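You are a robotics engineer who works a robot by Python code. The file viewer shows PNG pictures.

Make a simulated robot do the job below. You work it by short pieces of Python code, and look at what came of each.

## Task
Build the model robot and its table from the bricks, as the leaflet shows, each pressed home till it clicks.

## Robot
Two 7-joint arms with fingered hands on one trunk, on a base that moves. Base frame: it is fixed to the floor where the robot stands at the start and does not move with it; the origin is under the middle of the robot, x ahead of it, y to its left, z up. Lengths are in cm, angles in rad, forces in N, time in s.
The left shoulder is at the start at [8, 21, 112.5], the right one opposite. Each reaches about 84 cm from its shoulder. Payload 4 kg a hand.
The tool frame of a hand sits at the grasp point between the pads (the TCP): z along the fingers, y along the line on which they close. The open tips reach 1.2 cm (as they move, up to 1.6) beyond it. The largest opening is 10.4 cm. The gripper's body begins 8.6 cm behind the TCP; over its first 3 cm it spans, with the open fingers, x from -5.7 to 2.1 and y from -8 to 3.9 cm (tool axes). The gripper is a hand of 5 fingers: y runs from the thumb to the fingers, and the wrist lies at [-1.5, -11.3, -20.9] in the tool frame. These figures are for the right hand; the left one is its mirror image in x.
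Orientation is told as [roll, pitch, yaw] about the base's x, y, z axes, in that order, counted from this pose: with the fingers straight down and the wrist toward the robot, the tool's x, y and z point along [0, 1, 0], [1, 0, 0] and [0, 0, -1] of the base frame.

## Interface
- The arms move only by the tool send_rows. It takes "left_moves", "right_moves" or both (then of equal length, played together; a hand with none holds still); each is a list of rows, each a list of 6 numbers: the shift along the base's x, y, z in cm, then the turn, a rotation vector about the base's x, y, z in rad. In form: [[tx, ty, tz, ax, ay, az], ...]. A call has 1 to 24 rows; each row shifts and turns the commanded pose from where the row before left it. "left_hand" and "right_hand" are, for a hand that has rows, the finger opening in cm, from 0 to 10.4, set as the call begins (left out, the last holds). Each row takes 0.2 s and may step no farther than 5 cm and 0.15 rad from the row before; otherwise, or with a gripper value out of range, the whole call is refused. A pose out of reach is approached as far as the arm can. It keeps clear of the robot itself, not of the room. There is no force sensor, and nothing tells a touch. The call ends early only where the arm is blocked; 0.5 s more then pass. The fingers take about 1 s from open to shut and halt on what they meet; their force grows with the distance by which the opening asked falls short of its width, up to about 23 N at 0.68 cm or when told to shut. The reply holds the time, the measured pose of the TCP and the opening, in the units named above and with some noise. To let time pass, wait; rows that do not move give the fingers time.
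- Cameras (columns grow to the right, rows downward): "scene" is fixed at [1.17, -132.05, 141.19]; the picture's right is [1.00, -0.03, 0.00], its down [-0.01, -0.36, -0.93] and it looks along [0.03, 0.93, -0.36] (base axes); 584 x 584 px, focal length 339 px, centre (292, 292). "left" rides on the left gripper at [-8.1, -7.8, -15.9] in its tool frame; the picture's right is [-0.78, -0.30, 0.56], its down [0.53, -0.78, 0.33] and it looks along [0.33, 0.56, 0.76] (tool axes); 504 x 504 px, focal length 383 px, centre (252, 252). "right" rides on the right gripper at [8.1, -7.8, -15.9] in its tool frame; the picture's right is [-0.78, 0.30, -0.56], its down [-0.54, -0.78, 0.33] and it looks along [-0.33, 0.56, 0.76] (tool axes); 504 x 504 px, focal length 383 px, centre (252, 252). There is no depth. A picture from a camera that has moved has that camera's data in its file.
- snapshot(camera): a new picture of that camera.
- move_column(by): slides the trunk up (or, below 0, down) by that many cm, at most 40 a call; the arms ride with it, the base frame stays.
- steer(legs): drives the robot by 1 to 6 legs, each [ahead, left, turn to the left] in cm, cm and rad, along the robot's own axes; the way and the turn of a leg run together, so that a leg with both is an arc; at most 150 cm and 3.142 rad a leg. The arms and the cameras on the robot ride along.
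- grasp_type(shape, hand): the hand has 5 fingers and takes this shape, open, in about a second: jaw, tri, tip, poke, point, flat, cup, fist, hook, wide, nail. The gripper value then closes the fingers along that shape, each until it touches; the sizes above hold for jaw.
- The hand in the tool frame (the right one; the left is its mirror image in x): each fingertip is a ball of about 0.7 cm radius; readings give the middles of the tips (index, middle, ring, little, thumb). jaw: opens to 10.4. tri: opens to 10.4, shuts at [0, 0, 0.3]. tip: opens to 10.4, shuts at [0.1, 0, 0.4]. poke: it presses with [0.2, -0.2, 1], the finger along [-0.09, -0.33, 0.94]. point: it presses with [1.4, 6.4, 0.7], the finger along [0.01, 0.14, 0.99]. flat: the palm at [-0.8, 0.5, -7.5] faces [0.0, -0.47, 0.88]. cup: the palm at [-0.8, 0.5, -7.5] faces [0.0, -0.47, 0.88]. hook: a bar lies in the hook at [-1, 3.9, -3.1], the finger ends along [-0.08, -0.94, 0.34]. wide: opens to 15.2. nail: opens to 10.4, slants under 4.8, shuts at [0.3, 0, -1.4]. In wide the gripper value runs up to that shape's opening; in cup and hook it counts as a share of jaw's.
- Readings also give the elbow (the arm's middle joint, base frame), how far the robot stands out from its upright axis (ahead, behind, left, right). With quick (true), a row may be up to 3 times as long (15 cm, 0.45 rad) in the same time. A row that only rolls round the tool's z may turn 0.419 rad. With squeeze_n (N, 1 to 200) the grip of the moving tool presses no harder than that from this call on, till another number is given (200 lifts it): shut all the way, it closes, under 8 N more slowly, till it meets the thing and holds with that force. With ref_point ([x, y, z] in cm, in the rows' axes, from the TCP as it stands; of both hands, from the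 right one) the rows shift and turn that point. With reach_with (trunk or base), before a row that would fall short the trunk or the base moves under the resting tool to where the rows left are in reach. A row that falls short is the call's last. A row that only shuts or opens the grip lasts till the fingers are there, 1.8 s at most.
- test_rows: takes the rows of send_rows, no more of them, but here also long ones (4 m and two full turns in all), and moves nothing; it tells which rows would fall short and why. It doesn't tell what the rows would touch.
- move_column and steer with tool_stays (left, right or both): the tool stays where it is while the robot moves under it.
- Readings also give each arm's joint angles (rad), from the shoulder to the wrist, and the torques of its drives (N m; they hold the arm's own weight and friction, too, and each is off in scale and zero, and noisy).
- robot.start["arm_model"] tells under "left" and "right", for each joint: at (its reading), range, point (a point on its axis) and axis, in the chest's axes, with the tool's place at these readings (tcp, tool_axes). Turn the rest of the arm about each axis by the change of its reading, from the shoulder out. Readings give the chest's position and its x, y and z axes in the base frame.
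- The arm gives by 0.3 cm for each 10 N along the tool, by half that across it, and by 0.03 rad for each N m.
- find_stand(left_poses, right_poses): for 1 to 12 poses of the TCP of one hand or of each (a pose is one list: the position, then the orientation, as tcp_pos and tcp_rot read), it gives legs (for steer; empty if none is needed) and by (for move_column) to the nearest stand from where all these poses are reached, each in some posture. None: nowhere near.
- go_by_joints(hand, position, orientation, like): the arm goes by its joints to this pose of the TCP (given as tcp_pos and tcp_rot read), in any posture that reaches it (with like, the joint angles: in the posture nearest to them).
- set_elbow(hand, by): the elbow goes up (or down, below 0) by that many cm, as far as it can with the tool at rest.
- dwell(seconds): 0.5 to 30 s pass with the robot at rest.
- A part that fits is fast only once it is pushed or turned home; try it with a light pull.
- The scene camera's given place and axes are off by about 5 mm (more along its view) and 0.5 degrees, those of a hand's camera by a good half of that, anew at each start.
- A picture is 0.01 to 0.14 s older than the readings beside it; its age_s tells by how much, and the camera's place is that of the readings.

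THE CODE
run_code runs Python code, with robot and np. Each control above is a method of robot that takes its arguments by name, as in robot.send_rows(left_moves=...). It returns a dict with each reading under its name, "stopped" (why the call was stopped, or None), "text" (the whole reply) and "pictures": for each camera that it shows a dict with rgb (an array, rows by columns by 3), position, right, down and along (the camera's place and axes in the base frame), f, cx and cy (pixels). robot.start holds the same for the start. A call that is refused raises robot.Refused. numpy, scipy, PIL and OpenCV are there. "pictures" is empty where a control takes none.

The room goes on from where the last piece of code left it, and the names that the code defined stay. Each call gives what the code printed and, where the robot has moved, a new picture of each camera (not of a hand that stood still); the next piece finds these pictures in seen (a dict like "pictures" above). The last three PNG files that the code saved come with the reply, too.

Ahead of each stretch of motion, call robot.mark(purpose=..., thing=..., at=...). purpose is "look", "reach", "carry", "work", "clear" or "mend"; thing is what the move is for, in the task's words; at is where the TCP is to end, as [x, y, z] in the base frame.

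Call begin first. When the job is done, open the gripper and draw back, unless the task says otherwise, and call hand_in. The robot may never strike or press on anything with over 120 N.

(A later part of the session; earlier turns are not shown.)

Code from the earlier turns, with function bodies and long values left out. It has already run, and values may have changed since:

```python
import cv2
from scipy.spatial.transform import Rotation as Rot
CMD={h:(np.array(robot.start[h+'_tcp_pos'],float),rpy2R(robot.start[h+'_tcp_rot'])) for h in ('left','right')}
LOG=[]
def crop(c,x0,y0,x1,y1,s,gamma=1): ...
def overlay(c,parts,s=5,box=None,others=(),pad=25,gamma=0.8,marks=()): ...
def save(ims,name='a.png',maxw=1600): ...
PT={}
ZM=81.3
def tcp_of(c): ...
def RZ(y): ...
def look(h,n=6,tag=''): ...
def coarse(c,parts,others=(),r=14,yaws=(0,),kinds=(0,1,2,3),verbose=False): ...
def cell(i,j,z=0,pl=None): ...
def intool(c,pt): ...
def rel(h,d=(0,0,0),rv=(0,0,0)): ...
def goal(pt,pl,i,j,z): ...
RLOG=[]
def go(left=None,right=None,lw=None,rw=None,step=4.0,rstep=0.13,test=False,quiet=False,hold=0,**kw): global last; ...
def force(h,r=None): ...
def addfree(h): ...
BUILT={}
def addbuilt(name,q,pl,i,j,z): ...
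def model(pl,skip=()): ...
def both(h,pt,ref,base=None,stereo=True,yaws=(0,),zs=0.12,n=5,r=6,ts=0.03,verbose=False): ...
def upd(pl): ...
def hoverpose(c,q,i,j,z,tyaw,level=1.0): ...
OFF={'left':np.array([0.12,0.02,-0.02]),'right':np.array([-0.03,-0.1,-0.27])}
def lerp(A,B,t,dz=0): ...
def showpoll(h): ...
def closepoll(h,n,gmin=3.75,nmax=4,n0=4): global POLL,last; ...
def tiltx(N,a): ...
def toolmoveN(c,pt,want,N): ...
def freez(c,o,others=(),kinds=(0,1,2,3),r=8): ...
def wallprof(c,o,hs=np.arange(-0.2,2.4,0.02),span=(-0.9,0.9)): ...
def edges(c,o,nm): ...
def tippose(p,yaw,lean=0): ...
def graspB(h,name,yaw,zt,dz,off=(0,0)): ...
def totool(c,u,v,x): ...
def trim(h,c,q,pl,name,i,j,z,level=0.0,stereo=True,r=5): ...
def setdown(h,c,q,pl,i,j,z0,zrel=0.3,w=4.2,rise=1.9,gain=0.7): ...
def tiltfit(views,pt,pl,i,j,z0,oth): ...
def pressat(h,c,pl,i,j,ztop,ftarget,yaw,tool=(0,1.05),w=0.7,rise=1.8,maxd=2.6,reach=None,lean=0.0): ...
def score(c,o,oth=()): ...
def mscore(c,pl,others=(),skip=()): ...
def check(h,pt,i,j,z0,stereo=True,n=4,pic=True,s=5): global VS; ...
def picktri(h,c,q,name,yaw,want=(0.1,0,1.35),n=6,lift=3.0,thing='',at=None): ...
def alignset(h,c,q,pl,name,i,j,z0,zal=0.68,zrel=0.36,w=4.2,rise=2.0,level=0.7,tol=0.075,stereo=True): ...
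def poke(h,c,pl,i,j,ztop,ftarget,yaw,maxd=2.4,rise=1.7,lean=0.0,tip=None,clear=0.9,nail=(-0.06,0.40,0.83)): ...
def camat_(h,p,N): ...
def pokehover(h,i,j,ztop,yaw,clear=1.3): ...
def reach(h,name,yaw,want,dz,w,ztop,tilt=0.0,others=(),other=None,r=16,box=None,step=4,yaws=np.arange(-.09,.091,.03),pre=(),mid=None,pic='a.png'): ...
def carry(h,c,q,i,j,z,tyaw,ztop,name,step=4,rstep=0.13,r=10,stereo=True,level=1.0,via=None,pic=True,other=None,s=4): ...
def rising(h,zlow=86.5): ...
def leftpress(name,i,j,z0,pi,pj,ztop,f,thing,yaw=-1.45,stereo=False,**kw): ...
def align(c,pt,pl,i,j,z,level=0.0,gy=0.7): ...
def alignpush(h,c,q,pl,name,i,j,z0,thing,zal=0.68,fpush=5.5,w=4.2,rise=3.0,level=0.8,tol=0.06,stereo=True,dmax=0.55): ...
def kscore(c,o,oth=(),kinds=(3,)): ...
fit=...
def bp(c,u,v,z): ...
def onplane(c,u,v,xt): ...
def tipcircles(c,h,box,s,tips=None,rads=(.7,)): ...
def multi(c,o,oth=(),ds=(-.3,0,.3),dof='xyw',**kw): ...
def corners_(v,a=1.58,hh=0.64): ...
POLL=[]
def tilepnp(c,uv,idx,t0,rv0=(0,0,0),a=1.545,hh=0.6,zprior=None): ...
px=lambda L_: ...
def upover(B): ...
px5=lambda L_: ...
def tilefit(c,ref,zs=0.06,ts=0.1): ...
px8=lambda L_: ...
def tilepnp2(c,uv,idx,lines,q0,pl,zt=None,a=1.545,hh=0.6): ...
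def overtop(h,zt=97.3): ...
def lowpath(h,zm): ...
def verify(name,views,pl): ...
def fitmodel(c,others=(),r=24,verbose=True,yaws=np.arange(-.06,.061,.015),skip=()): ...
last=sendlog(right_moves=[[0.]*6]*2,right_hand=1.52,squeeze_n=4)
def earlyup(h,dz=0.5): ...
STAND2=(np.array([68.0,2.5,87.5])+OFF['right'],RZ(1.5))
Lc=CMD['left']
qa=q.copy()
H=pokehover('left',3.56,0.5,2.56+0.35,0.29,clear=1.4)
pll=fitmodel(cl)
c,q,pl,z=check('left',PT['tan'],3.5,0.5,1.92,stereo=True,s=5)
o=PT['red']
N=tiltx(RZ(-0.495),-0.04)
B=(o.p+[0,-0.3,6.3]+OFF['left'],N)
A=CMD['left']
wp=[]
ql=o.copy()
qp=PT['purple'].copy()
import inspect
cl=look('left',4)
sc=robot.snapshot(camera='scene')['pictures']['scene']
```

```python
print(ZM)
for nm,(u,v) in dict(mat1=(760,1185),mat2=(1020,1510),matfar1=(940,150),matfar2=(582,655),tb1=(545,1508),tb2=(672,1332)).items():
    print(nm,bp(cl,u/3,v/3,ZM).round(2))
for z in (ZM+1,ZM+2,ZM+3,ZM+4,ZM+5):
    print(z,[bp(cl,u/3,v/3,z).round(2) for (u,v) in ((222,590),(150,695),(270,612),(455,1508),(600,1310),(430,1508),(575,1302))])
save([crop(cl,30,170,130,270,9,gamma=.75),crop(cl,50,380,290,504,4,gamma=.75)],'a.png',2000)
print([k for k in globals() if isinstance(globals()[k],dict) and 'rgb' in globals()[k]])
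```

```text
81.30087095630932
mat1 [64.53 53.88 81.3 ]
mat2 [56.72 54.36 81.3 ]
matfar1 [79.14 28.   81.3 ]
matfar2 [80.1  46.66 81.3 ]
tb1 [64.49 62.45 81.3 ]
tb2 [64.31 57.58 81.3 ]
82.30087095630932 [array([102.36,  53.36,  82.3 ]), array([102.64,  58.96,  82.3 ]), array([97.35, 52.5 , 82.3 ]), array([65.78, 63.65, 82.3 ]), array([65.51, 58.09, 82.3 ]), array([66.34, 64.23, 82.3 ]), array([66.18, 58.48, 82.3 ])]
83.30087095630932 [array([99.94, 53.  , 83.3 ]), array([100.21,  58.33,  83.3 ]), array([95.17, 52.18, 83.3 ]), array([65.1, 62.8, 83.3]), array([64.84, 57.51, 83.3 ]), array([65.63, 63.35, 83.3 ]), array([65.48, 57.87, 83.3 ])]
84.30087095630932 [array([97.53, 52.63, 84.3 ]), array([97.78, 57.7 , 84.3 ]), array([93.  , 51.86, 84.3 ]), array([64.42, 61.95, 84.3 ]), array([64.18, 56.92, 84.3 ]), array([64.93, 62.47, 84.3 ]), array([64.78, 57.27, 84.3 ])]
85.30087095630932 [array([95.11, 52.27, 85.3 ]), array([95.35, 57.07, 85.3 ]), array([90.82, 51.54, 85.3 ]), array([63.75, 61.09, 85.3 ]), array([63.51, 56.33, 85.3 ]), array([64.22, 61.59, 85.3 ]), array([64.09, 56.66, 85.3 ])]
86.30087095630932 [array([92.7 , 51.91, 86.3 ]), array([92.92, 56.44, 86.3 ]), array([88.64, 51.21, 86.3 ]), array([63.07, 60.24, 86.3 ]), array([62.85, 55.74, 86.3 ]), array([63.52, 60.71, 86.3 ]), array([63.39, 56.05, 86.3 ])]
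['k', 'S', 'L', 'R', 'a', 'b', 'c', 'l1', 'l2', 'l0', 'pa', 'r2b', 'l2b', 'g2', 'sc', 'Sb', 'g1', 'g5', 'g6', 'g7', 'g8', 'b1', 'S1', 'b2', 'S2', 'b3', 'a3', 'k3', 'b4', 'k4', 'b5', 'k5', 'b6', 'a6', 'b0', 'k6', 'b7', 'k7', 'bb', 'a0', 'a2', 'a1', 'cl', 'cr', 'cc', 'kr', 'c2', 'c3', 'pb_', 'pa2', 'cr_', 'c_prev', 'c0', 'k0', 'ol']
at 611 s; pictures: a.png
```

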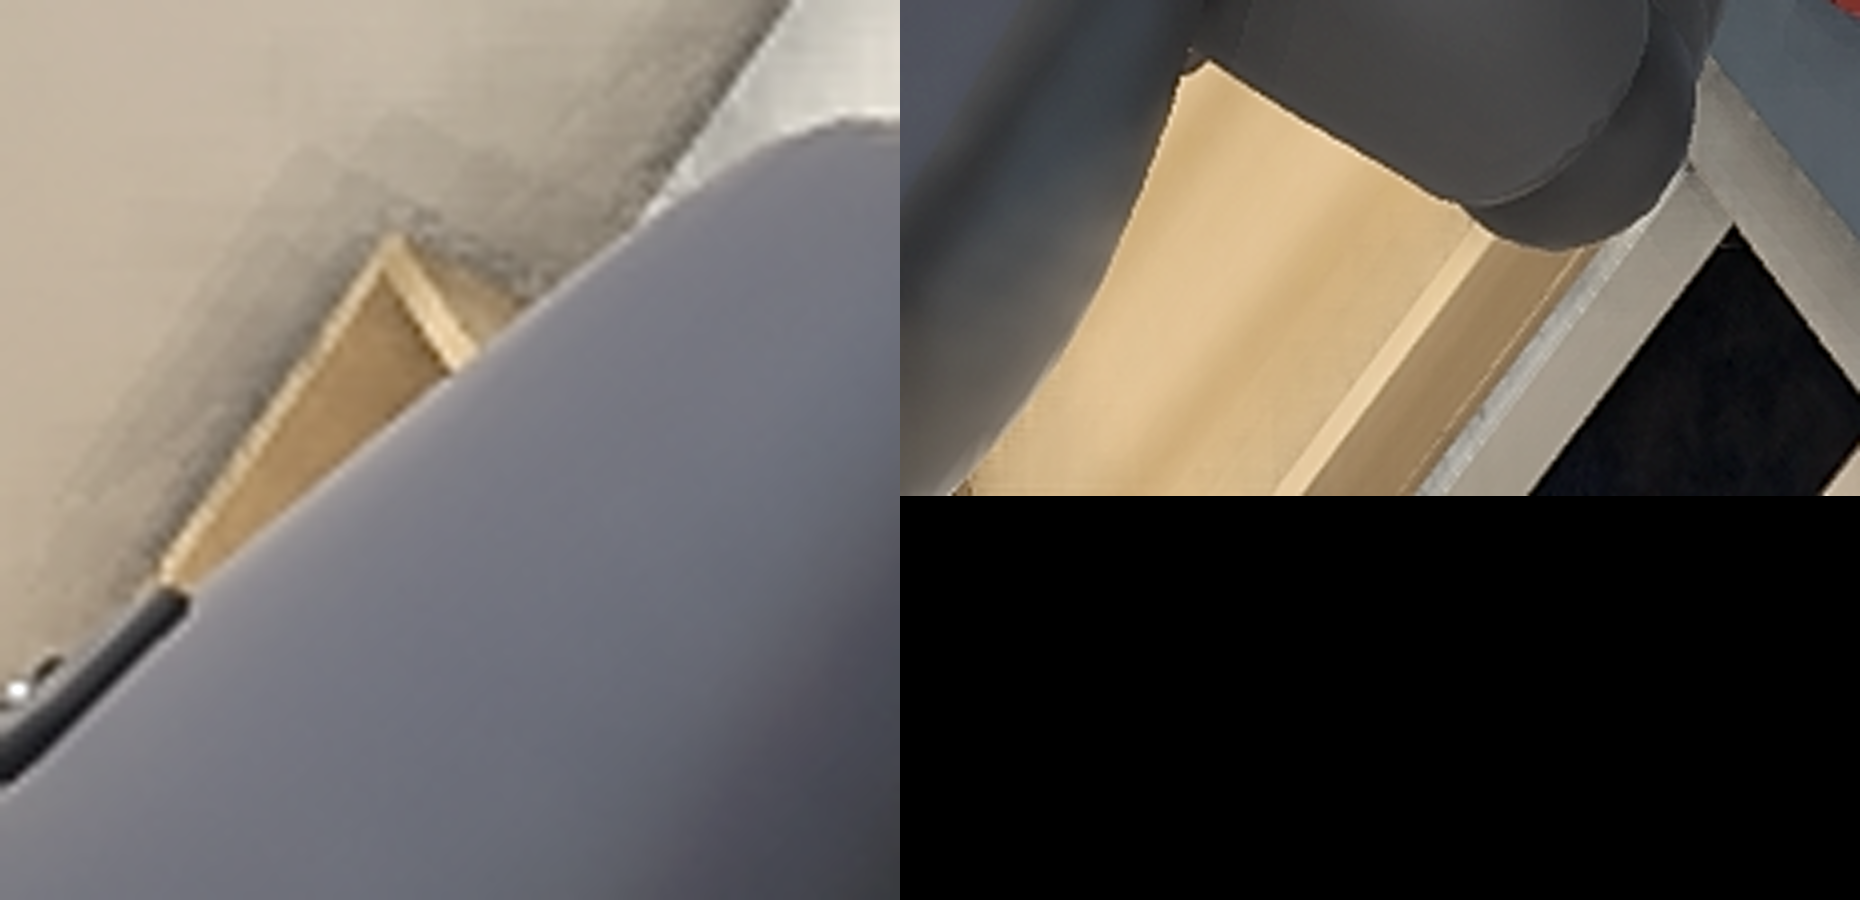

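```python
print(last['right_fingertips'], last.get('right_hand'), last.keys())
cr=look('right',4)
save([crop(cr,0,0,504,504,3,gamma=.6)],'a.png',2000)
for nm in ['k0','ol','kr','k7','k6','k5']:
    v=globals()[nm];print(nm,v.get('h'),np.round(v['position'],1))
save([crop(globals()[nm],0,0,504,504,1,gamma=.6) for nm in ['k0','ol','kr','k7','k6','k5']],'b.png',1600)
```

```text
[[0.23, 2.3, -1.41], [-0.92, -0.39, -4.72], [-2.56, -0.7, -5.49], [-3.54, -0.8, -6.2], [0.15, -2.38, -1.6]] None dict_keys(['stopped', 'text', 't', 'left_tcp_pos', 'left_tcp_rot', 'left_grip_width', 'left_shape', 'left_fingertips', 'left_joint angles', 'left_joint torques', 'left_elbow', 'right_tcp_pos', 'right_tcp_rot', 'right_grip_width', 'right_shape', 'right_fingertips', 'right_joint angles', 'right_joint torques', 'right_elbow', "left joints allow a turn about the tool's z of", 'trunk travel left (down, up)', 'robot x, y, heading', 'stands out', 'chest position', 'chest axes', 'pictures'])
k0 left [ 63.5  51.5 113.6]
ol left [ 47.3  13.  105.6]
kr right [ 61.    3.1 104.4]
k7 left [ 63.4  52.9 105.5]
k6 left [ 63.4  52.6 105.6]
k5 left [ 63.4  52.6 105.6]
at 611 s; pictures: a.png, b.png
```

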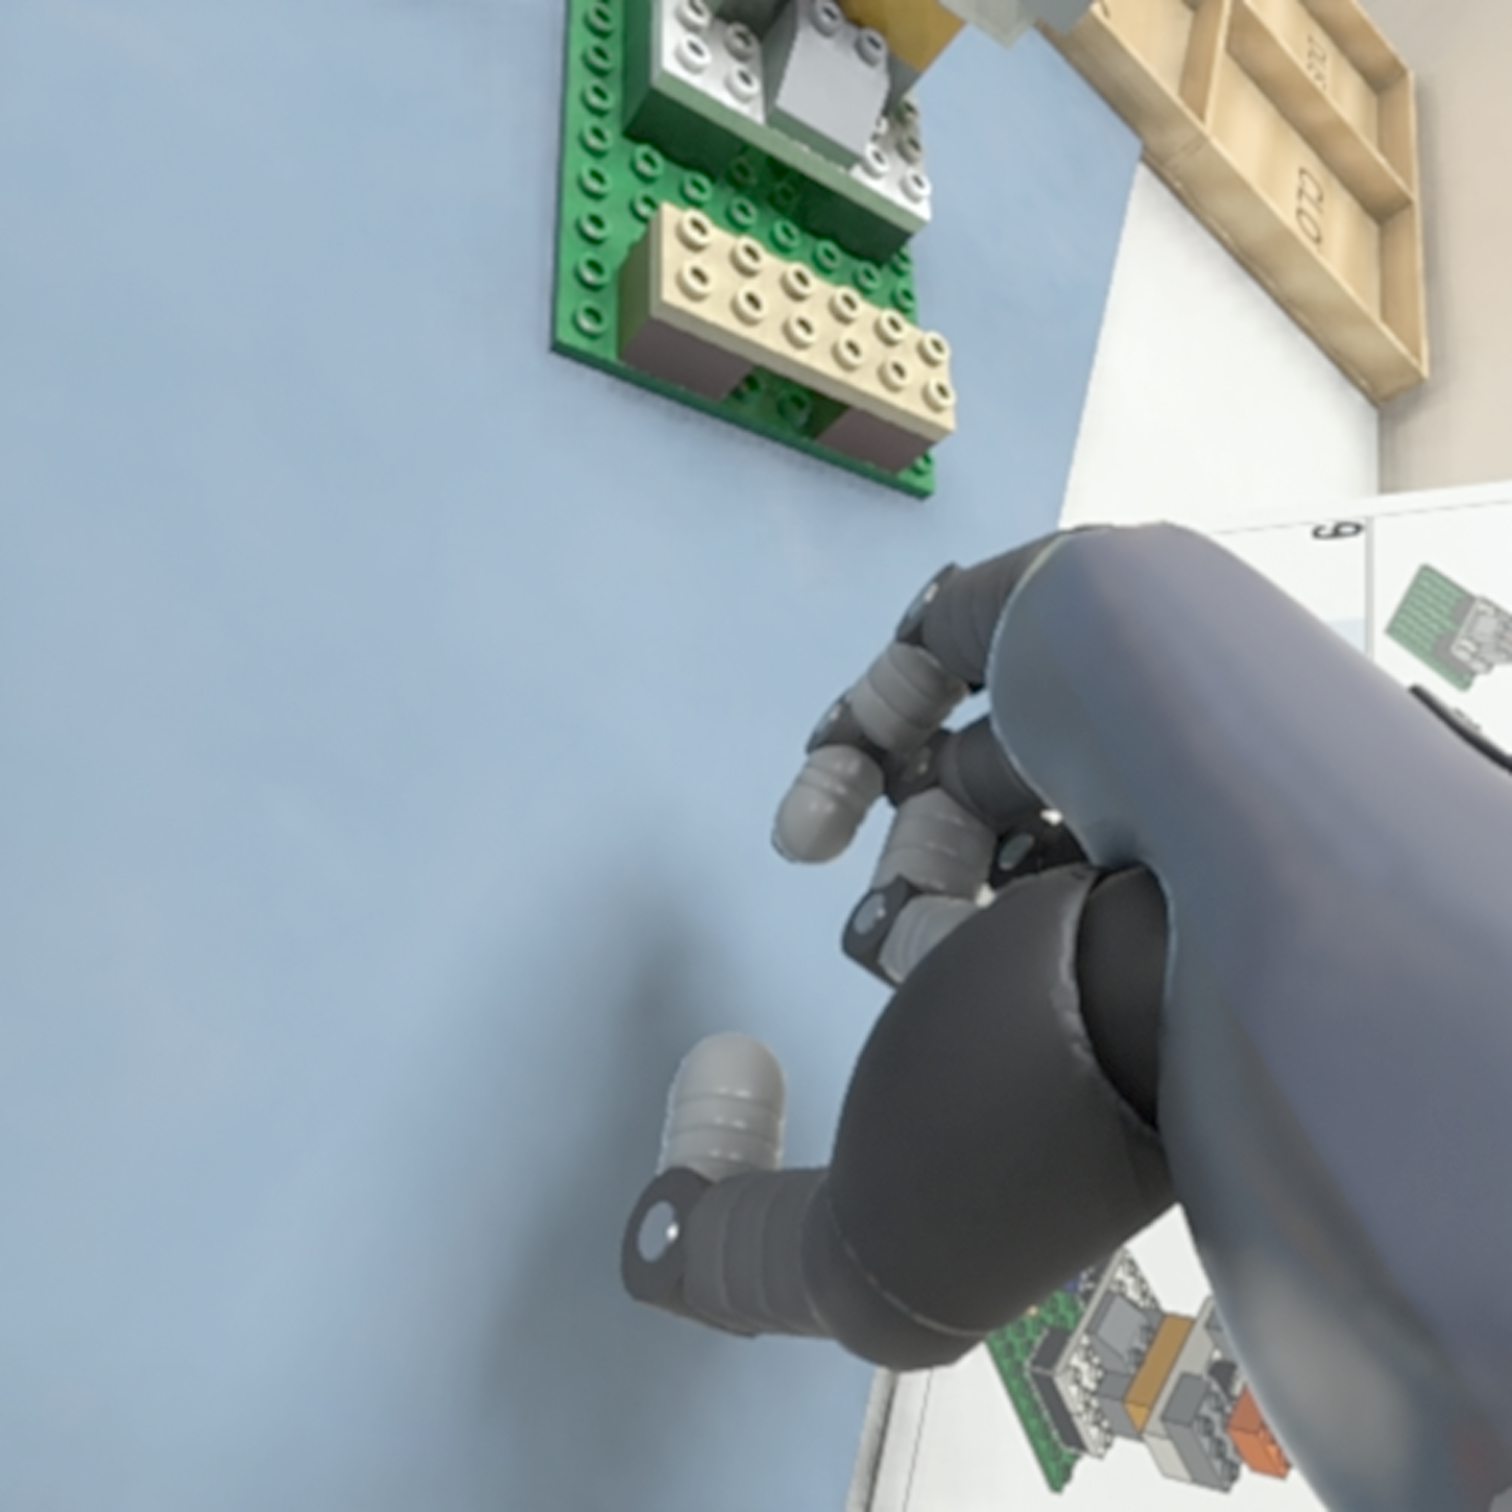

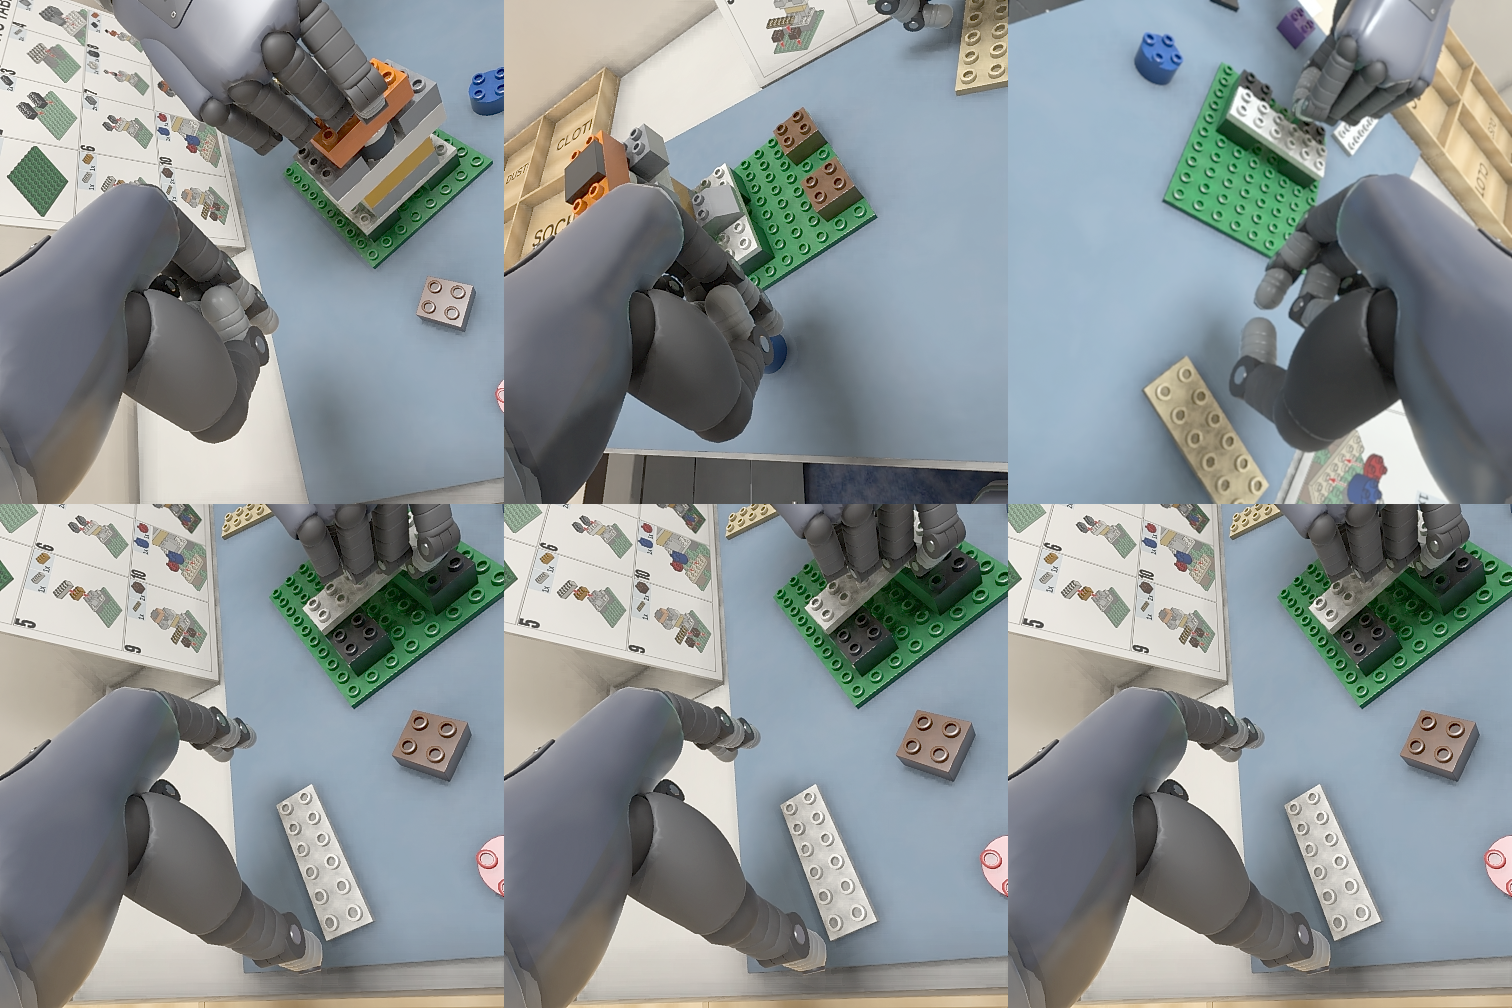

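```python
for k_,v in BUILT.items(): print(k_,v,getattr(PT[k_],'nx',None),getattr(PT[k_],'ny',None))
print(PT['red'].__dict__.keys())
for a_ in [(0,0),(7,0),(0,9),(7,9),(2.5,0.5),(4.5,0.5)]: print(a_,cell(*a_,2.56).round(2))
print(robot.test_rows(left_moves=[[0,0,0,0,0,0]])['text'][:600])
print(last["left joints allow a turn about the tool's z of"])
```

```text
blackB (1.5, 6.5, 0, 2) 4 2
blackA (5.5, 6.5, 0, 2) 4 2
wplA (3.5, 5.5, 1.92, 1) 6 2
wplB (3.5, 7.5, 1.92, 1) 6 2
gray4 (3.5, 7.5, 2.56, -1) 4 2
slope (3.5, 5.5, 2.56, -2) 2 2
yellow (3.5, 7.5, 4.48, 1) 4 2
white6 (3.5, 7.5, 6.4, 1) 6 2
gray3A (5.5, 7.0, 8.32, 0) 3 2
gray3B (1.5, 7.0, 8.32, -2) 3 2
bround (3.5, 7.5, 8.32, -2) 2 2
wround (3.5, 7.5, 10.24, 1) 2 2
orange (3.5, 7.5, 10.88, 1) 4 2
tile (3.5, 7.5, 12.8, 0) 2 2
brownB (1.5, 0.5, 0, 2) 2 2
brownA (5.5, 0.5, 0, 0) 2 2
tan (3.5, 0.5, 1.92, -1) 6 2
dict_keys(['name', 'nx', 'ny', 'h', 'kind', 'p', 'R'])
(0, 0) [61.91 19.2  84.39]
(7, 0) [72.49 22.86 84.39]
(0, 9) [57.2  32.81 84.39]
(7, 9) [67.79 36.47 84.39]
(2.5, 0.5) [65.43 21.26 84.39]
(4.5, 0.5) [68.45 22.31 84.39]
every row is in reach
left fingertips at the last pose, as now bent (base frame): [[62.8, 48.9, 87.2], [62.7, 50.2, 92.1], [63.2, 51.8, 92.9], [63.6, 52.9, 93.5], [62.1, 48.8, 91.5]]
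[2.618, -3.142]
at 611 s; pictures: scene
```

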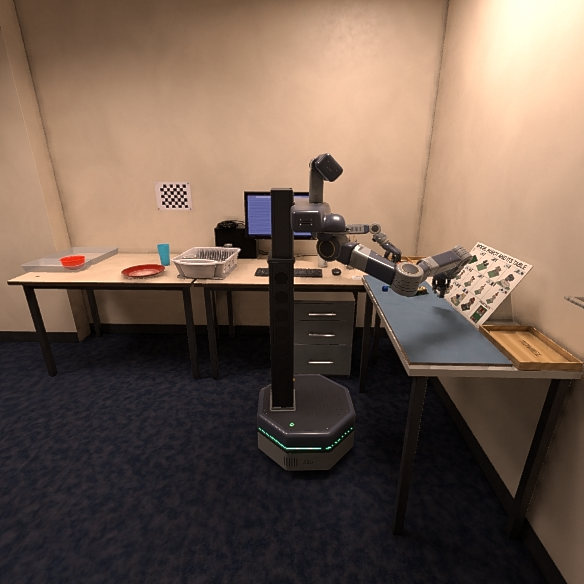

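```python
h='left'
robot.mark(purpose='reach',thing='red round plate',at=[63.3,50.2,80.8])
last=robot.grasp_type(shape='nail',hand='left')
print(last['left_fingertips'],last['left_tcp_pos'])
o=PT['red'];yr=Rot.from_matrix(o.R).as_euler('zyx')[0];print('red yaw',yr)
yaw=-0.535
NR=tiltx(RZ(yaw),-0.04)@Rot.from_rotvec([0,0.06,0]).as_matrix()
wantR=np.array([-0.23,-0.1,-0.63])
B=(o.p-NR@wantR+[0,0,1.7]+OFF[h],NR)
go(left=[(B[0]+[0,0,1.6],NR),B],lw=4.2,step=1.2,hold=1,squeeze_n=200)
print(last['left_fingertips'])
c=look(h,4);q=o.copy();coarse(c,q,[PT['purple']],10,np.arange(-.09,.091,.03));fit(c,q,[PT['purple']],dof='xyw',rngs=(3,2,1.5,1.2,1.2),verbose=True);print('in tool',intool(c,q)[0],q.p,Rot.from_matrix(q.R).as_euler('zyx')[0])
addfree(h);print(force(h))
save([overlay(c,[q],4,(164,200,404,460),gamma=.7)],'a.png',2000)
```

```text
[[0.05, 5.82, 0.27], [0.93, -0.4, -4.63], [2.5, -0.74, -5.54], [3.7, -0.86, -6.09], [0.03, -5.57, 0.22]] [62.9, 48.84, 87.42]
red yaw -1.321226175992121
left t 614.0 pos [63.35 50.25 82.29] rot [ 0.064 -0.042 -0.542] err [-0.17 -0.01 -0.08] [ 0.002 -0.004 -0.007] w 4.28 F [0.  0.1 0.5] el [ 24.  64. 103.] 
[[-0.11, 2.88, -1.45], [0.93, -0.4, -4.63], [2.5, -0.74, -5.54], [3.7, -0.86, -6.09], [-0.16, -2.92, -1.63]]
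fit red      p [63.28  50.009 81.301] yaw -1.315 tilt [0. 0.] moved [ 0.006 -0.01   0.006] rms 0.33 q 0.37 n 119
in tool [-0.303 -0.011  1.112] [63.28  50.009 81.301] -1.3153179467393545
[0.  0.1 0.5]
at 614 s; pictures: scene, left, a.png
```

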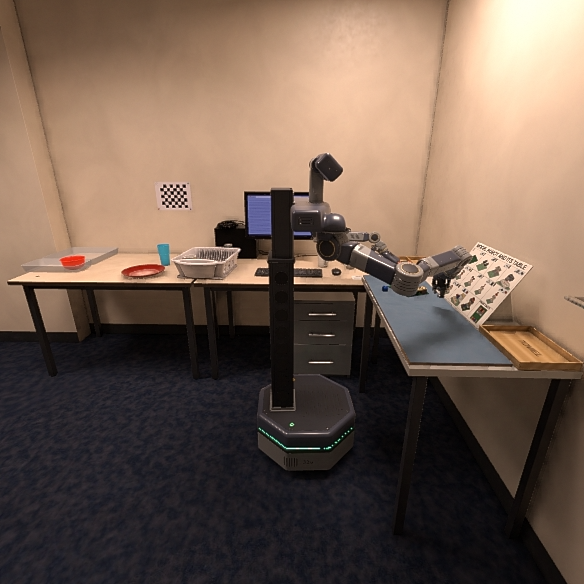

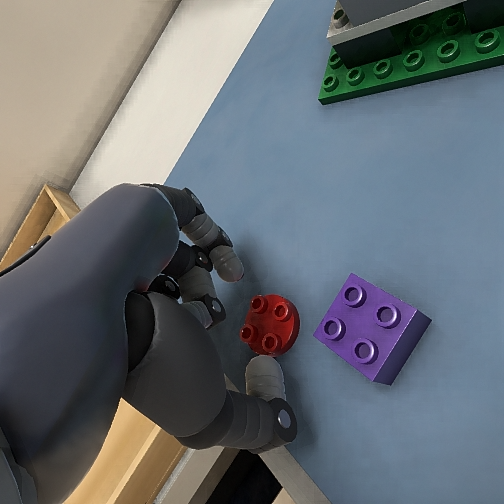

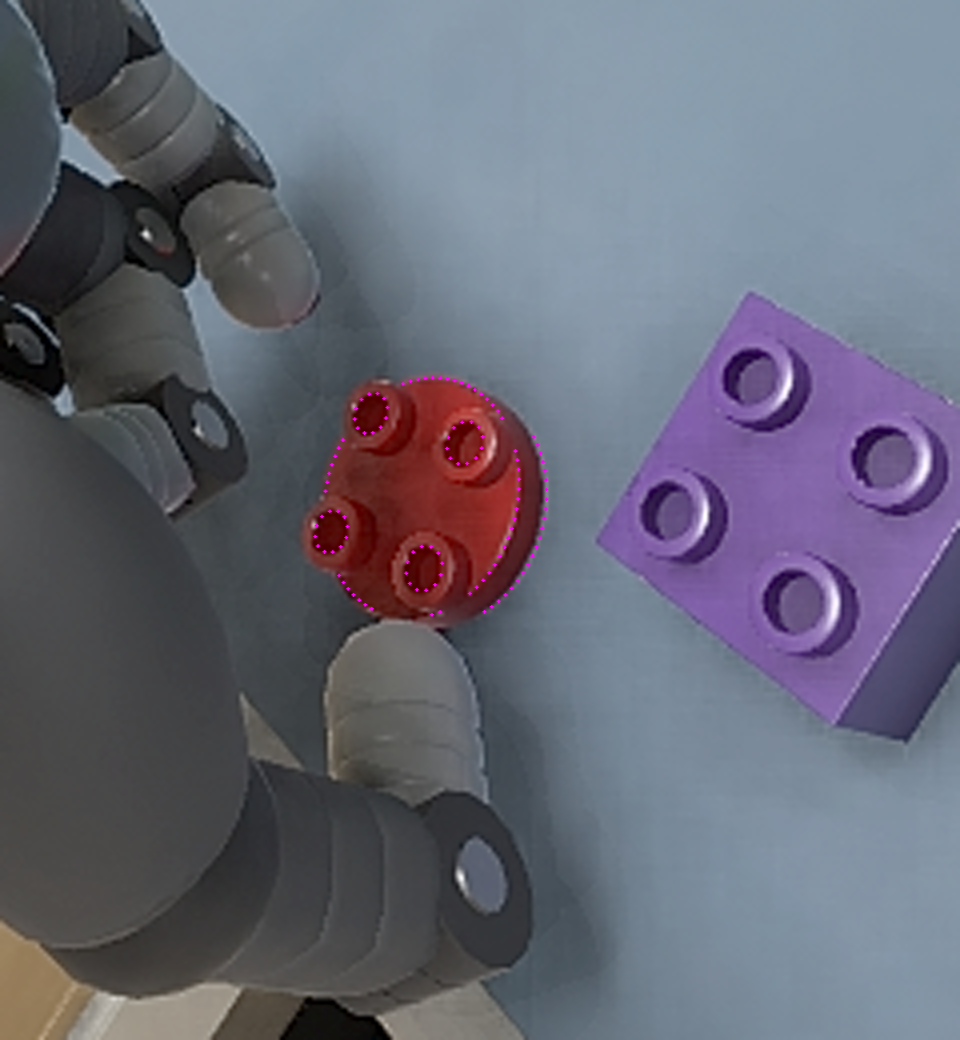

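```python
PT['red']=q.copy()
print(type(LOG),len(LOG),type(RLOG),len(RLOG))
try:
    for r in RLOG:
        r_=r if isinstance(r,dict) else r[-1]
        for hh in ('left','right'):
            if r_.get(hh+'_shape')=='nail':
                t_=r_[hh+'_fingertips'];g_=t_[0][1]-t_[4][1]
                if 4.1<g_<4.5 and hh=='left': print(hh,round(r_['t'],1),t_[0],t_[4])
except Exception as e: print(e)
go(left=[toolmoveN(c,q,(-0.23,-0.1,-0.45),NR)],step=0.6,hold=1)
c=look(h,4);q=PT['red'].copy();fit(c,q,[PT['purple']],dof='xyw',rngs=(3,2,1.5,1.2,1.2),verbose=True);print('in tool',intool(c,q)[0],last['left_fingertips'])
save([overlay(c,[q],4,(164,200,404,460),gamma=.7)],'a.png',2000)
```

```text
<class 'list'> 334 <class 'list'> 356
left t 615.0 pos [63.61 50.16 80.74] rot [ 0.063 -0.041 -0.536] err [-0.05 -0.04 -0.07] [ 0.004 -0.004 -0.009] w 4.25 F [ 0.8 -0.4 -0.6] el [ 24.  64. 102.] 
fit red      p [63.117 50.041 81.301] yaw -1.322 tilt [0. 0.] moved [-0.162  0.031 -0.007] rms 0.32 q 0.39 n 117
in tool [-0.301 -0.24  -0.606] [[-0.11, 2.88, -1.45], [0.93, -0.4, -4.63], [2.5, -0.74, -5.54], [3.7, -0.86, -6.09], [-0.16, -2.92, -1.63]]
at 615 s; pictures: scene, left, a.png
```

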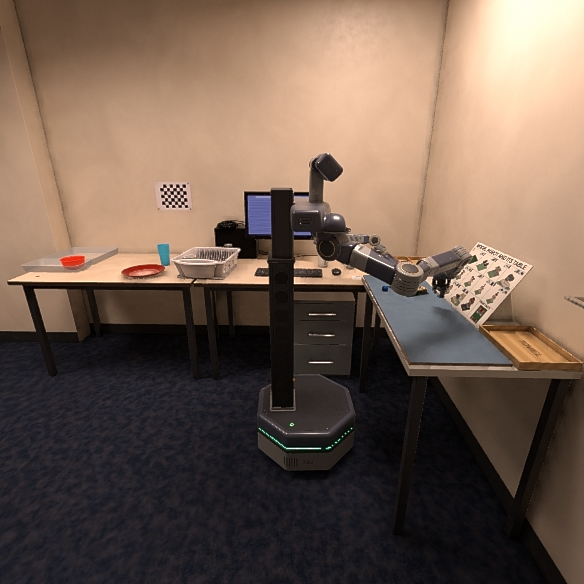

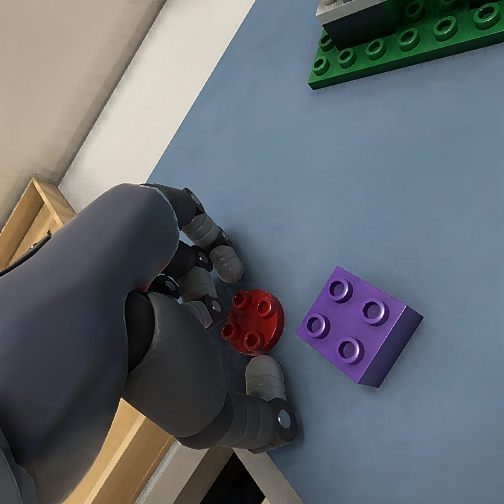

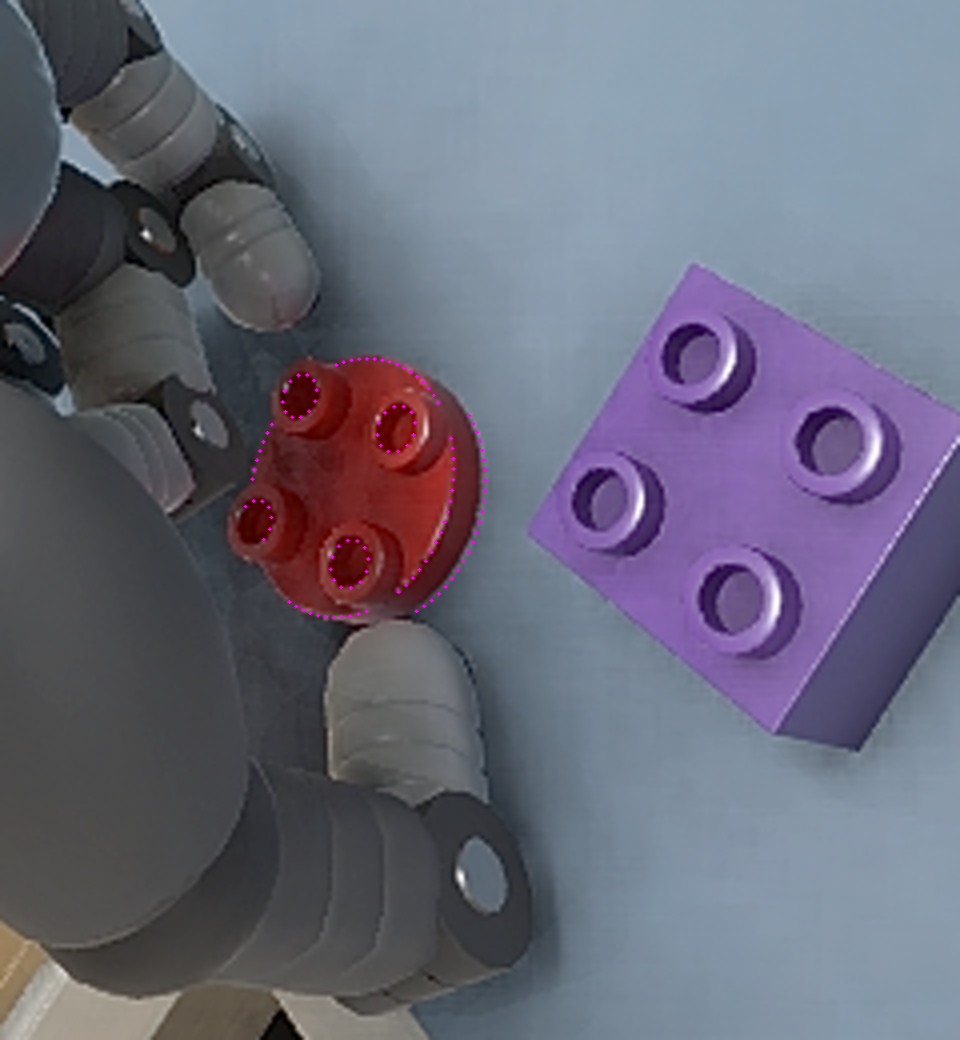

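```python
for it in range(3):
    c=look(h,6);q=PT['red'].copy();fit(c,q,[PT['purple']],dof='xyw',rngs=(3,2,1.5,1.2,1.2));a_=intool(c,q)[0]
    q2=q.copy();fit(c,q2,[PT['purple']],dof='xyzw',rngs=(2,1.5,1.2,1.2));
    qp=PT['purple'].copy();coarse(c,qp,[q],8,(0,));fit(c,qp,[q],dof='xyzw',rngs=(3,2,1.5,1.2,1.2))
    print(tcp_of(c)[0],a_,intool(c,q2)[0],q2.p[2].round(2),qp.p.round(2))
print(type(RLOG[-1]), (RLOG[-1].keys() if isinstance(RLOG[-1],dict) else [type(x) for x in RLOG[-1]]))
print(type(LOG[-1]), (LOG[-1].keys() if isinstance(LOG[-1],dict) else [type(x) for x in LOG[-1]]))
```

```text
fit red      p [63.117 50.041 81.301] yaw -1.322 tilt [0. 0.] moved [-0.163  0.032 -0.007] rms 0.32 q 0.39 n 117
fit red      p [63.105 50.038 81.317] yaw -1.324 tilt [0. 0.] moved [-0.012 -0.002  0.016 -0.002] rms 0.31 q 0.40 n 117
fit purple   p [58.351 47.464 81.051] yaw -1.603 tilt [0. 0.] moved [ 0.129  0.016 -0.25   0.001] rms 0.25 q 0.46 n 209
[63.517 50.197 80.725] [-0.301 -0.241 -0.606] [-0.309 -0.249 -0.623] 81.32 [58.35 47.46 81.05]
fit red      p [63.117 50.041 81.301] yaw -1.322 tilt [0. 0.] moved [-0.162  0.032 -0.007] rms 0.32 q 0.39 n 117
fit red      p [63.105 50.038 81.317] yaw -1.324 tilt [0. 0.] moved [-0.012 -0.003  0.016 -0.002] rms 0.31 q 0.40 n 117
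fit purple   p [58.351 47.464 81.051] yaw -1.603 tilt [0. 0.] moved [ 0.13   0.016 -0.25   0.   ] rms 0.25 q 0.45 n 209
[63.517 50.197 80.725] [-0.301 -0.24  -0.606] [-0.309 -0.249 -0.623] 81.32 [58.35 47.46 81.05]
fit red      p [63.117 50.041 81.301] yaw -1.322 tilt [0. 0.] moved [-0.162  0.032 -0.006] rms 0.32 q 0.39 n 117
fit red      p [63.106 50.039 81.315] yaw -1.324 tilt [0. 0.] moved [-0.011 -0.002  0.015 -0.002] rms 0.31 q 0.40 n 117
fit purple   p [58.351 47.465 81.052] yaw -1.603 tilt [0. 0.] moved [ 0.129  0.017 -0.249  0.001] rms 0.25 q 0.45 n 209
[63.517 50.197 80.725] [-0.301 -0.241 -0.606] [-0.308 -0.249 -0.621] 81.32 [58.35 47.46 81.05]
<class 'tuple'> [<class 'dict'>, <class 'dict'>]
<class 'dict'> dict_keys(['position', 'right', 'down', 'along', 'f', 'cx', 'cy', 'age_s', 'rgb', 'h', 'tag', 'r', 'R0', 'p0', 'mask', 'tips', 'rd', 'cmd', 'w', ('l', 1.0, 2.2), ('l', 0.6, 2.2), ('g', 0.8)])
at 615 s; pictures: none, as the robot has not moved
```

```python
for r in RLOG:
    for r_ in r:
        if r_.get('left_shape')=='nail':
            t_=r_['left_fingertips'];g_=t_[0][1]-t_[4][1]
            if 4.1<g_<4.6: print(round(r_['t'],1),t_[0],t_[4])
addfree(h)
d_=NR@np.array([-0.02,-0.08,0])
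go(left=[rel(h,(d_[0],d_[1],-0.22))],step=0.6,hold=1)
c=look(h,4);q=PT['red'].copy();fit(c,q,[PT['purple']],dof='xyw',rngs=(3,2,1.5,1.2,1.2));print('in tool',intool(c,q)[0],last['left_fingertips'],force(h))
q2=q.copy();fit(c,q2,[PT['purple']],dof='xyzw',rngs=(2,1.5,1.2,1.2));print(intool(c,q2)[0])
save([overlay(c,[q],4,(164,200,404,460),gamma=.7)],'a.png',2000)
```

```text
200.1 [-0.34, 1.53, -1.46] [-0.28, -2.79, -1.48]
537.2 [-0.16, 2.14, -1.26] [-0.24, -2.2, -1.54]
537.6 [-0.16, 2.14, -1.26] [-0.24, -2.2, -1.54]
538.7 [-0.16, 2.14, -1.26] [-0.24, -2.2, -1.54]
542.7 [-0.19, 2.01, -1.36] [-0.24, -2.2, -1.54]
543.3 [-0.19, 2.01, -1.36] [-0.24, -2.2, -1.54]
544.1 [-0.19, 2.01, -1.36] [-0.24, -2.2, -1.54]
left t 615.7 pos [63.53 50.38 80.55] rot [ 0.063 -0.041 -0.534] err [-0.05  0.16 -0.04] [ 0.004 -0.004 -0.007] w 4.25 F [ 0.1 -0.1  1.5] el [ 24.  63. 102.] 
fit red      p [63.152 50.141 81.301] yaw -1.315 tilt [0. 0.] moved [-0.128  0.132 -0.   ] rms 0.32 q 0.41 n 119
in tool [-0.376 -0.142 -0.689] [[-0.11, 2.88, -1.45], [0.93, -0.4, -4.63], [2.5, -0.74, -5.54], [3.7, -0.86, -6.09], [-0.16, -2.92, -1.63]] [ 0.1 -0.1  1.5]
fit red      p [63.105 50.133 81.361] yaw -1.317 tilt [0. 0.] moved [-0.047 -0.008  0.06  -0.001] rms 0.30 q 0.43 n 118
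[-0.403 -0.176 -0.752]
at 616 s; pictures: scene, a.png
```

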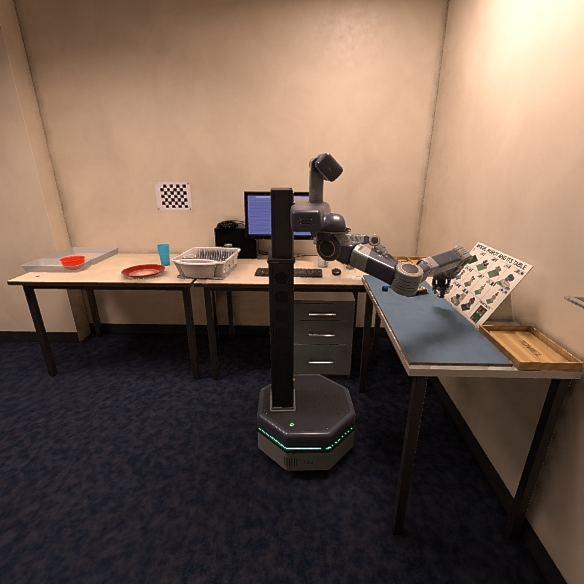

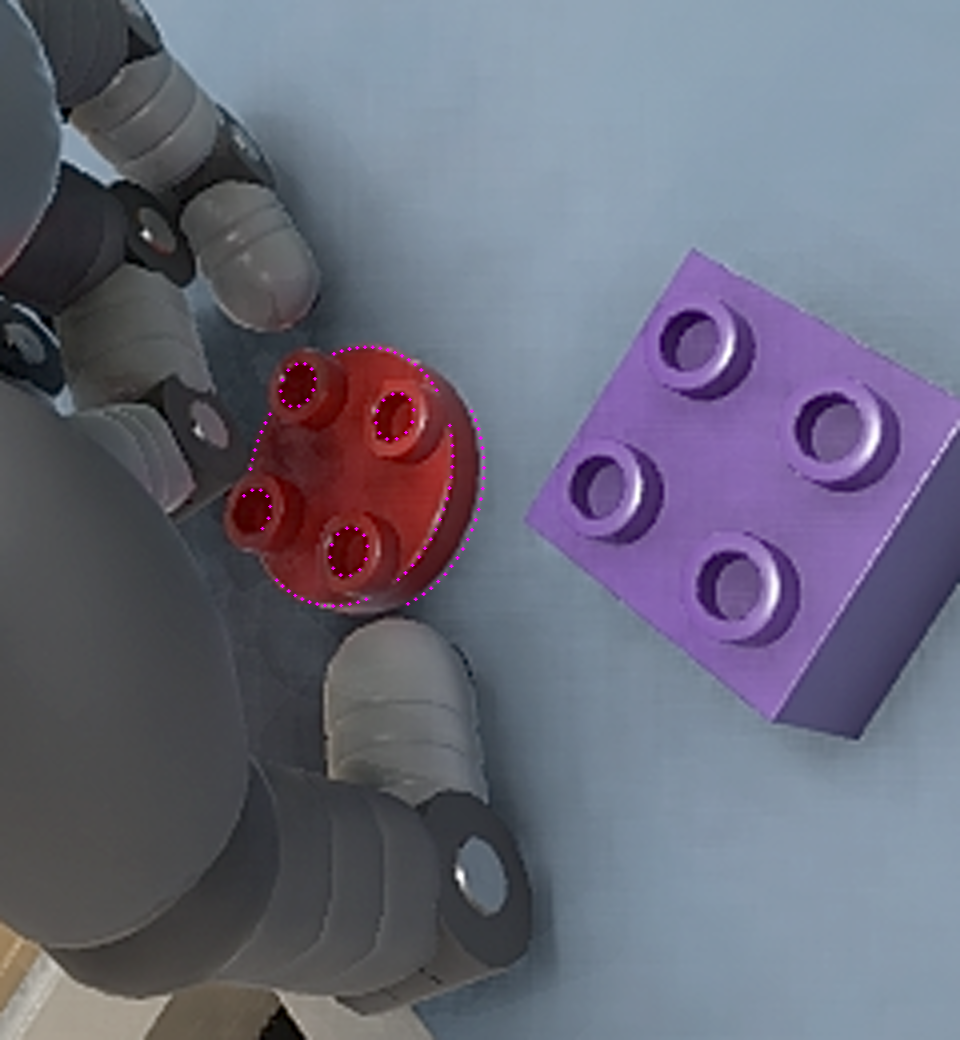

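```python
def prj(c,P):
    d=np.atleast_2d(P)-np.array(c['position']);z=d@np.array(c['along']);return np.c_[c['cx']+c['f']*(d@np.array(c['right']))/z,c['cy']+c['f']*(d@np.array(c['down']))/z],z
def tipsov(c,box,s=6,rad=0.72):
    im=crop(c,*box,s,gamma=.65).copy();p,M=tcp_of(c)
    for t in np.array(c['tips'])[[0,4]]:
        uv,z=prj(c,p+M@t);u,v=(uv[0]-box[:2]+0.5)*s
        cv2.circle(im,(int(u),int(v)),int(rad*c['f']/z[0]*s),(255,255,0),1,cv2.LINE_AA);cv2.circle(im,(int(u),int(v)),2,(255,255,0),-1)
    return im
print(c['tips'])
save([tipsov(c,(190,220,320,420)),tipsov(cr,(210,240,340,440))],'a.png',2000)
```

```text
[[-0.11  2.88 -1.45]
 [ 0.93 -0.4  -4.63]
 [ 2.5  -0.74 -5.54]
 [ 3.7  -0.86 -6.09]
 [-0.16 -2.92 -1.63]]
at 616 s; pictures: a.png
```

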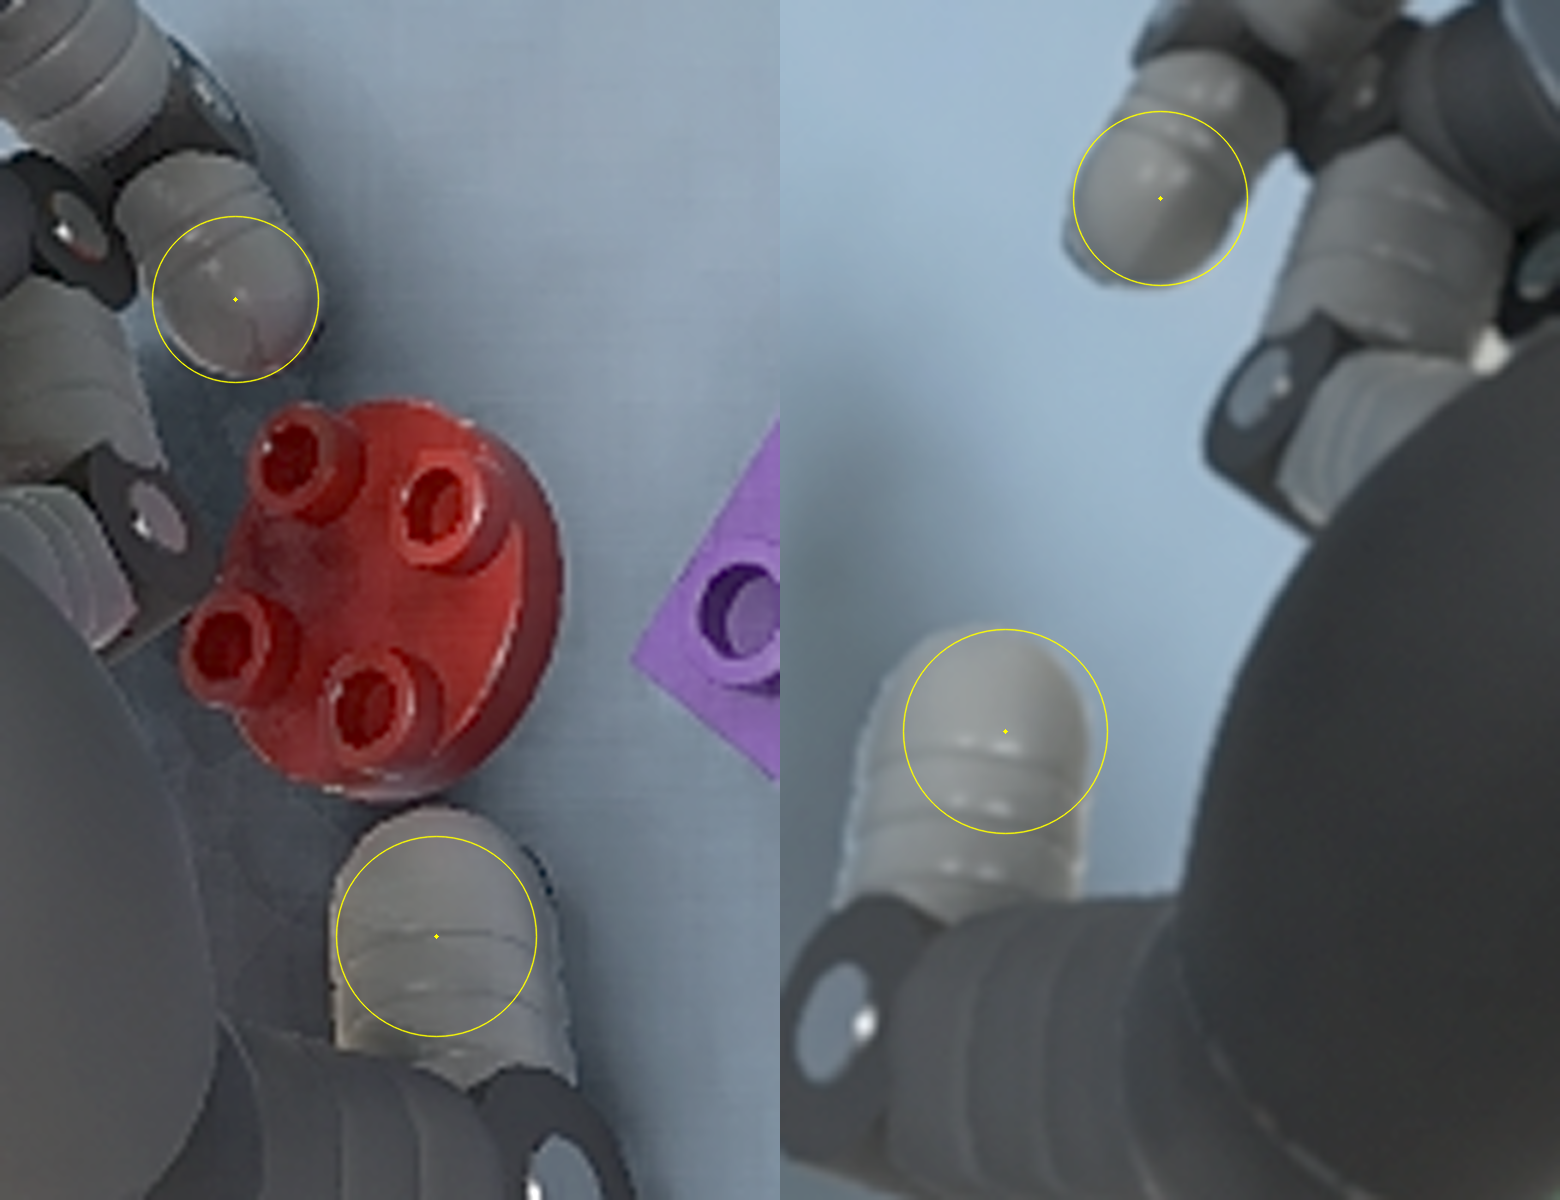

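```python
d_=NR@np.array([-0.12,0.0,0])
go(left=[rel(h,(d_[0],d_[1],-0.04))],step=0.6,hold=0)
c=look(h,4);q=PT['red'].copy();fit(c,q,[PT['purple']],dof='xyw',rngs=(3,2,1.5,1.2,1.2));t_=intool(c,q)[0];print('in tool',t_,last['left_fingertips'],force(h))
ray=t_-np.array([-8.1,-7.8,-15.9]);t63=t_+ray/ray[2]*(-0.65-t_[2]);print('at -0.65',t63)
PT['red']=q.copy()
if abs(t63[0]+0.23)<0.085:
    g_=closepoll(h,4,gmin=3.9,nmax=3,n0=4);print([ (round(x[0],1),x[1]) for x in POLL],last['left_fingertips'],force(h))
    c=look(h,4);q=PT['red'].copy();coarse(c,q,[],5,(0,));fit(c,q,[PT['purple']],dof='xyzuvw',prior={'z':.1,'u':.05,'v':.05},rngs=(3,2,1.5,1.2,1.2));print('in tool',intool(c,q)[0])
save([overlay(c,[q],5,(190,220,340,420),gamma=.7)],'a.png',2000)
```

```text
left t 616.0 pos [63.5  50.17 80.67] rot [ 0.063 -0.039 -0.534] err [-0.02  0.05  0.12] [ 0.005 -0.003 -0.007] w 4.25 F [0.5 0.4 2.3] el [ 24.  64. 102.] 
fit red      p [63.154 50.055 81.301] yaw -1.320 tilt [0. 0.] moved [-0.126  0.046 -0.005] rms 0.36 q 0.35 n 115
in tool [-0.266 -0.047 -0.596] [[-0.11, 2.88, -1.45], [0.93, -0.4, -4.63], [2.5, -0.74, -5.54], [3.7, -0.86, -6.09], [-0.08, -2.75, -1.58]] [0.5 0.4 2.3]
at -0.65 [-0.293 -0.074 -0.65 ]
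[(617.8, np.float64(4.34)), (618.1, np.float64(4.34))] [[-0.23, 2.02, -1.41], [0.91, -0.37, -5.56], [2.51, -0.56, -6.25], [3.72, -0.71, -6.75], [-0.24, -2.32, -1.56]] [-0.7  0.8  1.7]
Traceback (most recent call last):
  File "code262", line 8, in <module>
    c=look(h,4);q=PT['red'].copy();coarse(c,q,[],5,(0,));fit(c,q,[PT['purple']],dof='xyzuvw',prior={'z':.1,'u':.05,'v':.05},rngs=(3,2,1.5,1.2,1.2));print('in tool',intool(c,q)[0])
                                   ~~~~~~^^^^^^^^^^^^^^^
  File "code2", line 9, in onz
    p,d=ray(c,u,v);return p+d*(z-p[2])/d[2]
        ~~~^^^^^^^
TypeError: 'numpy.ndarray' object is not callable
at 618 s; pictures: scene, left
```

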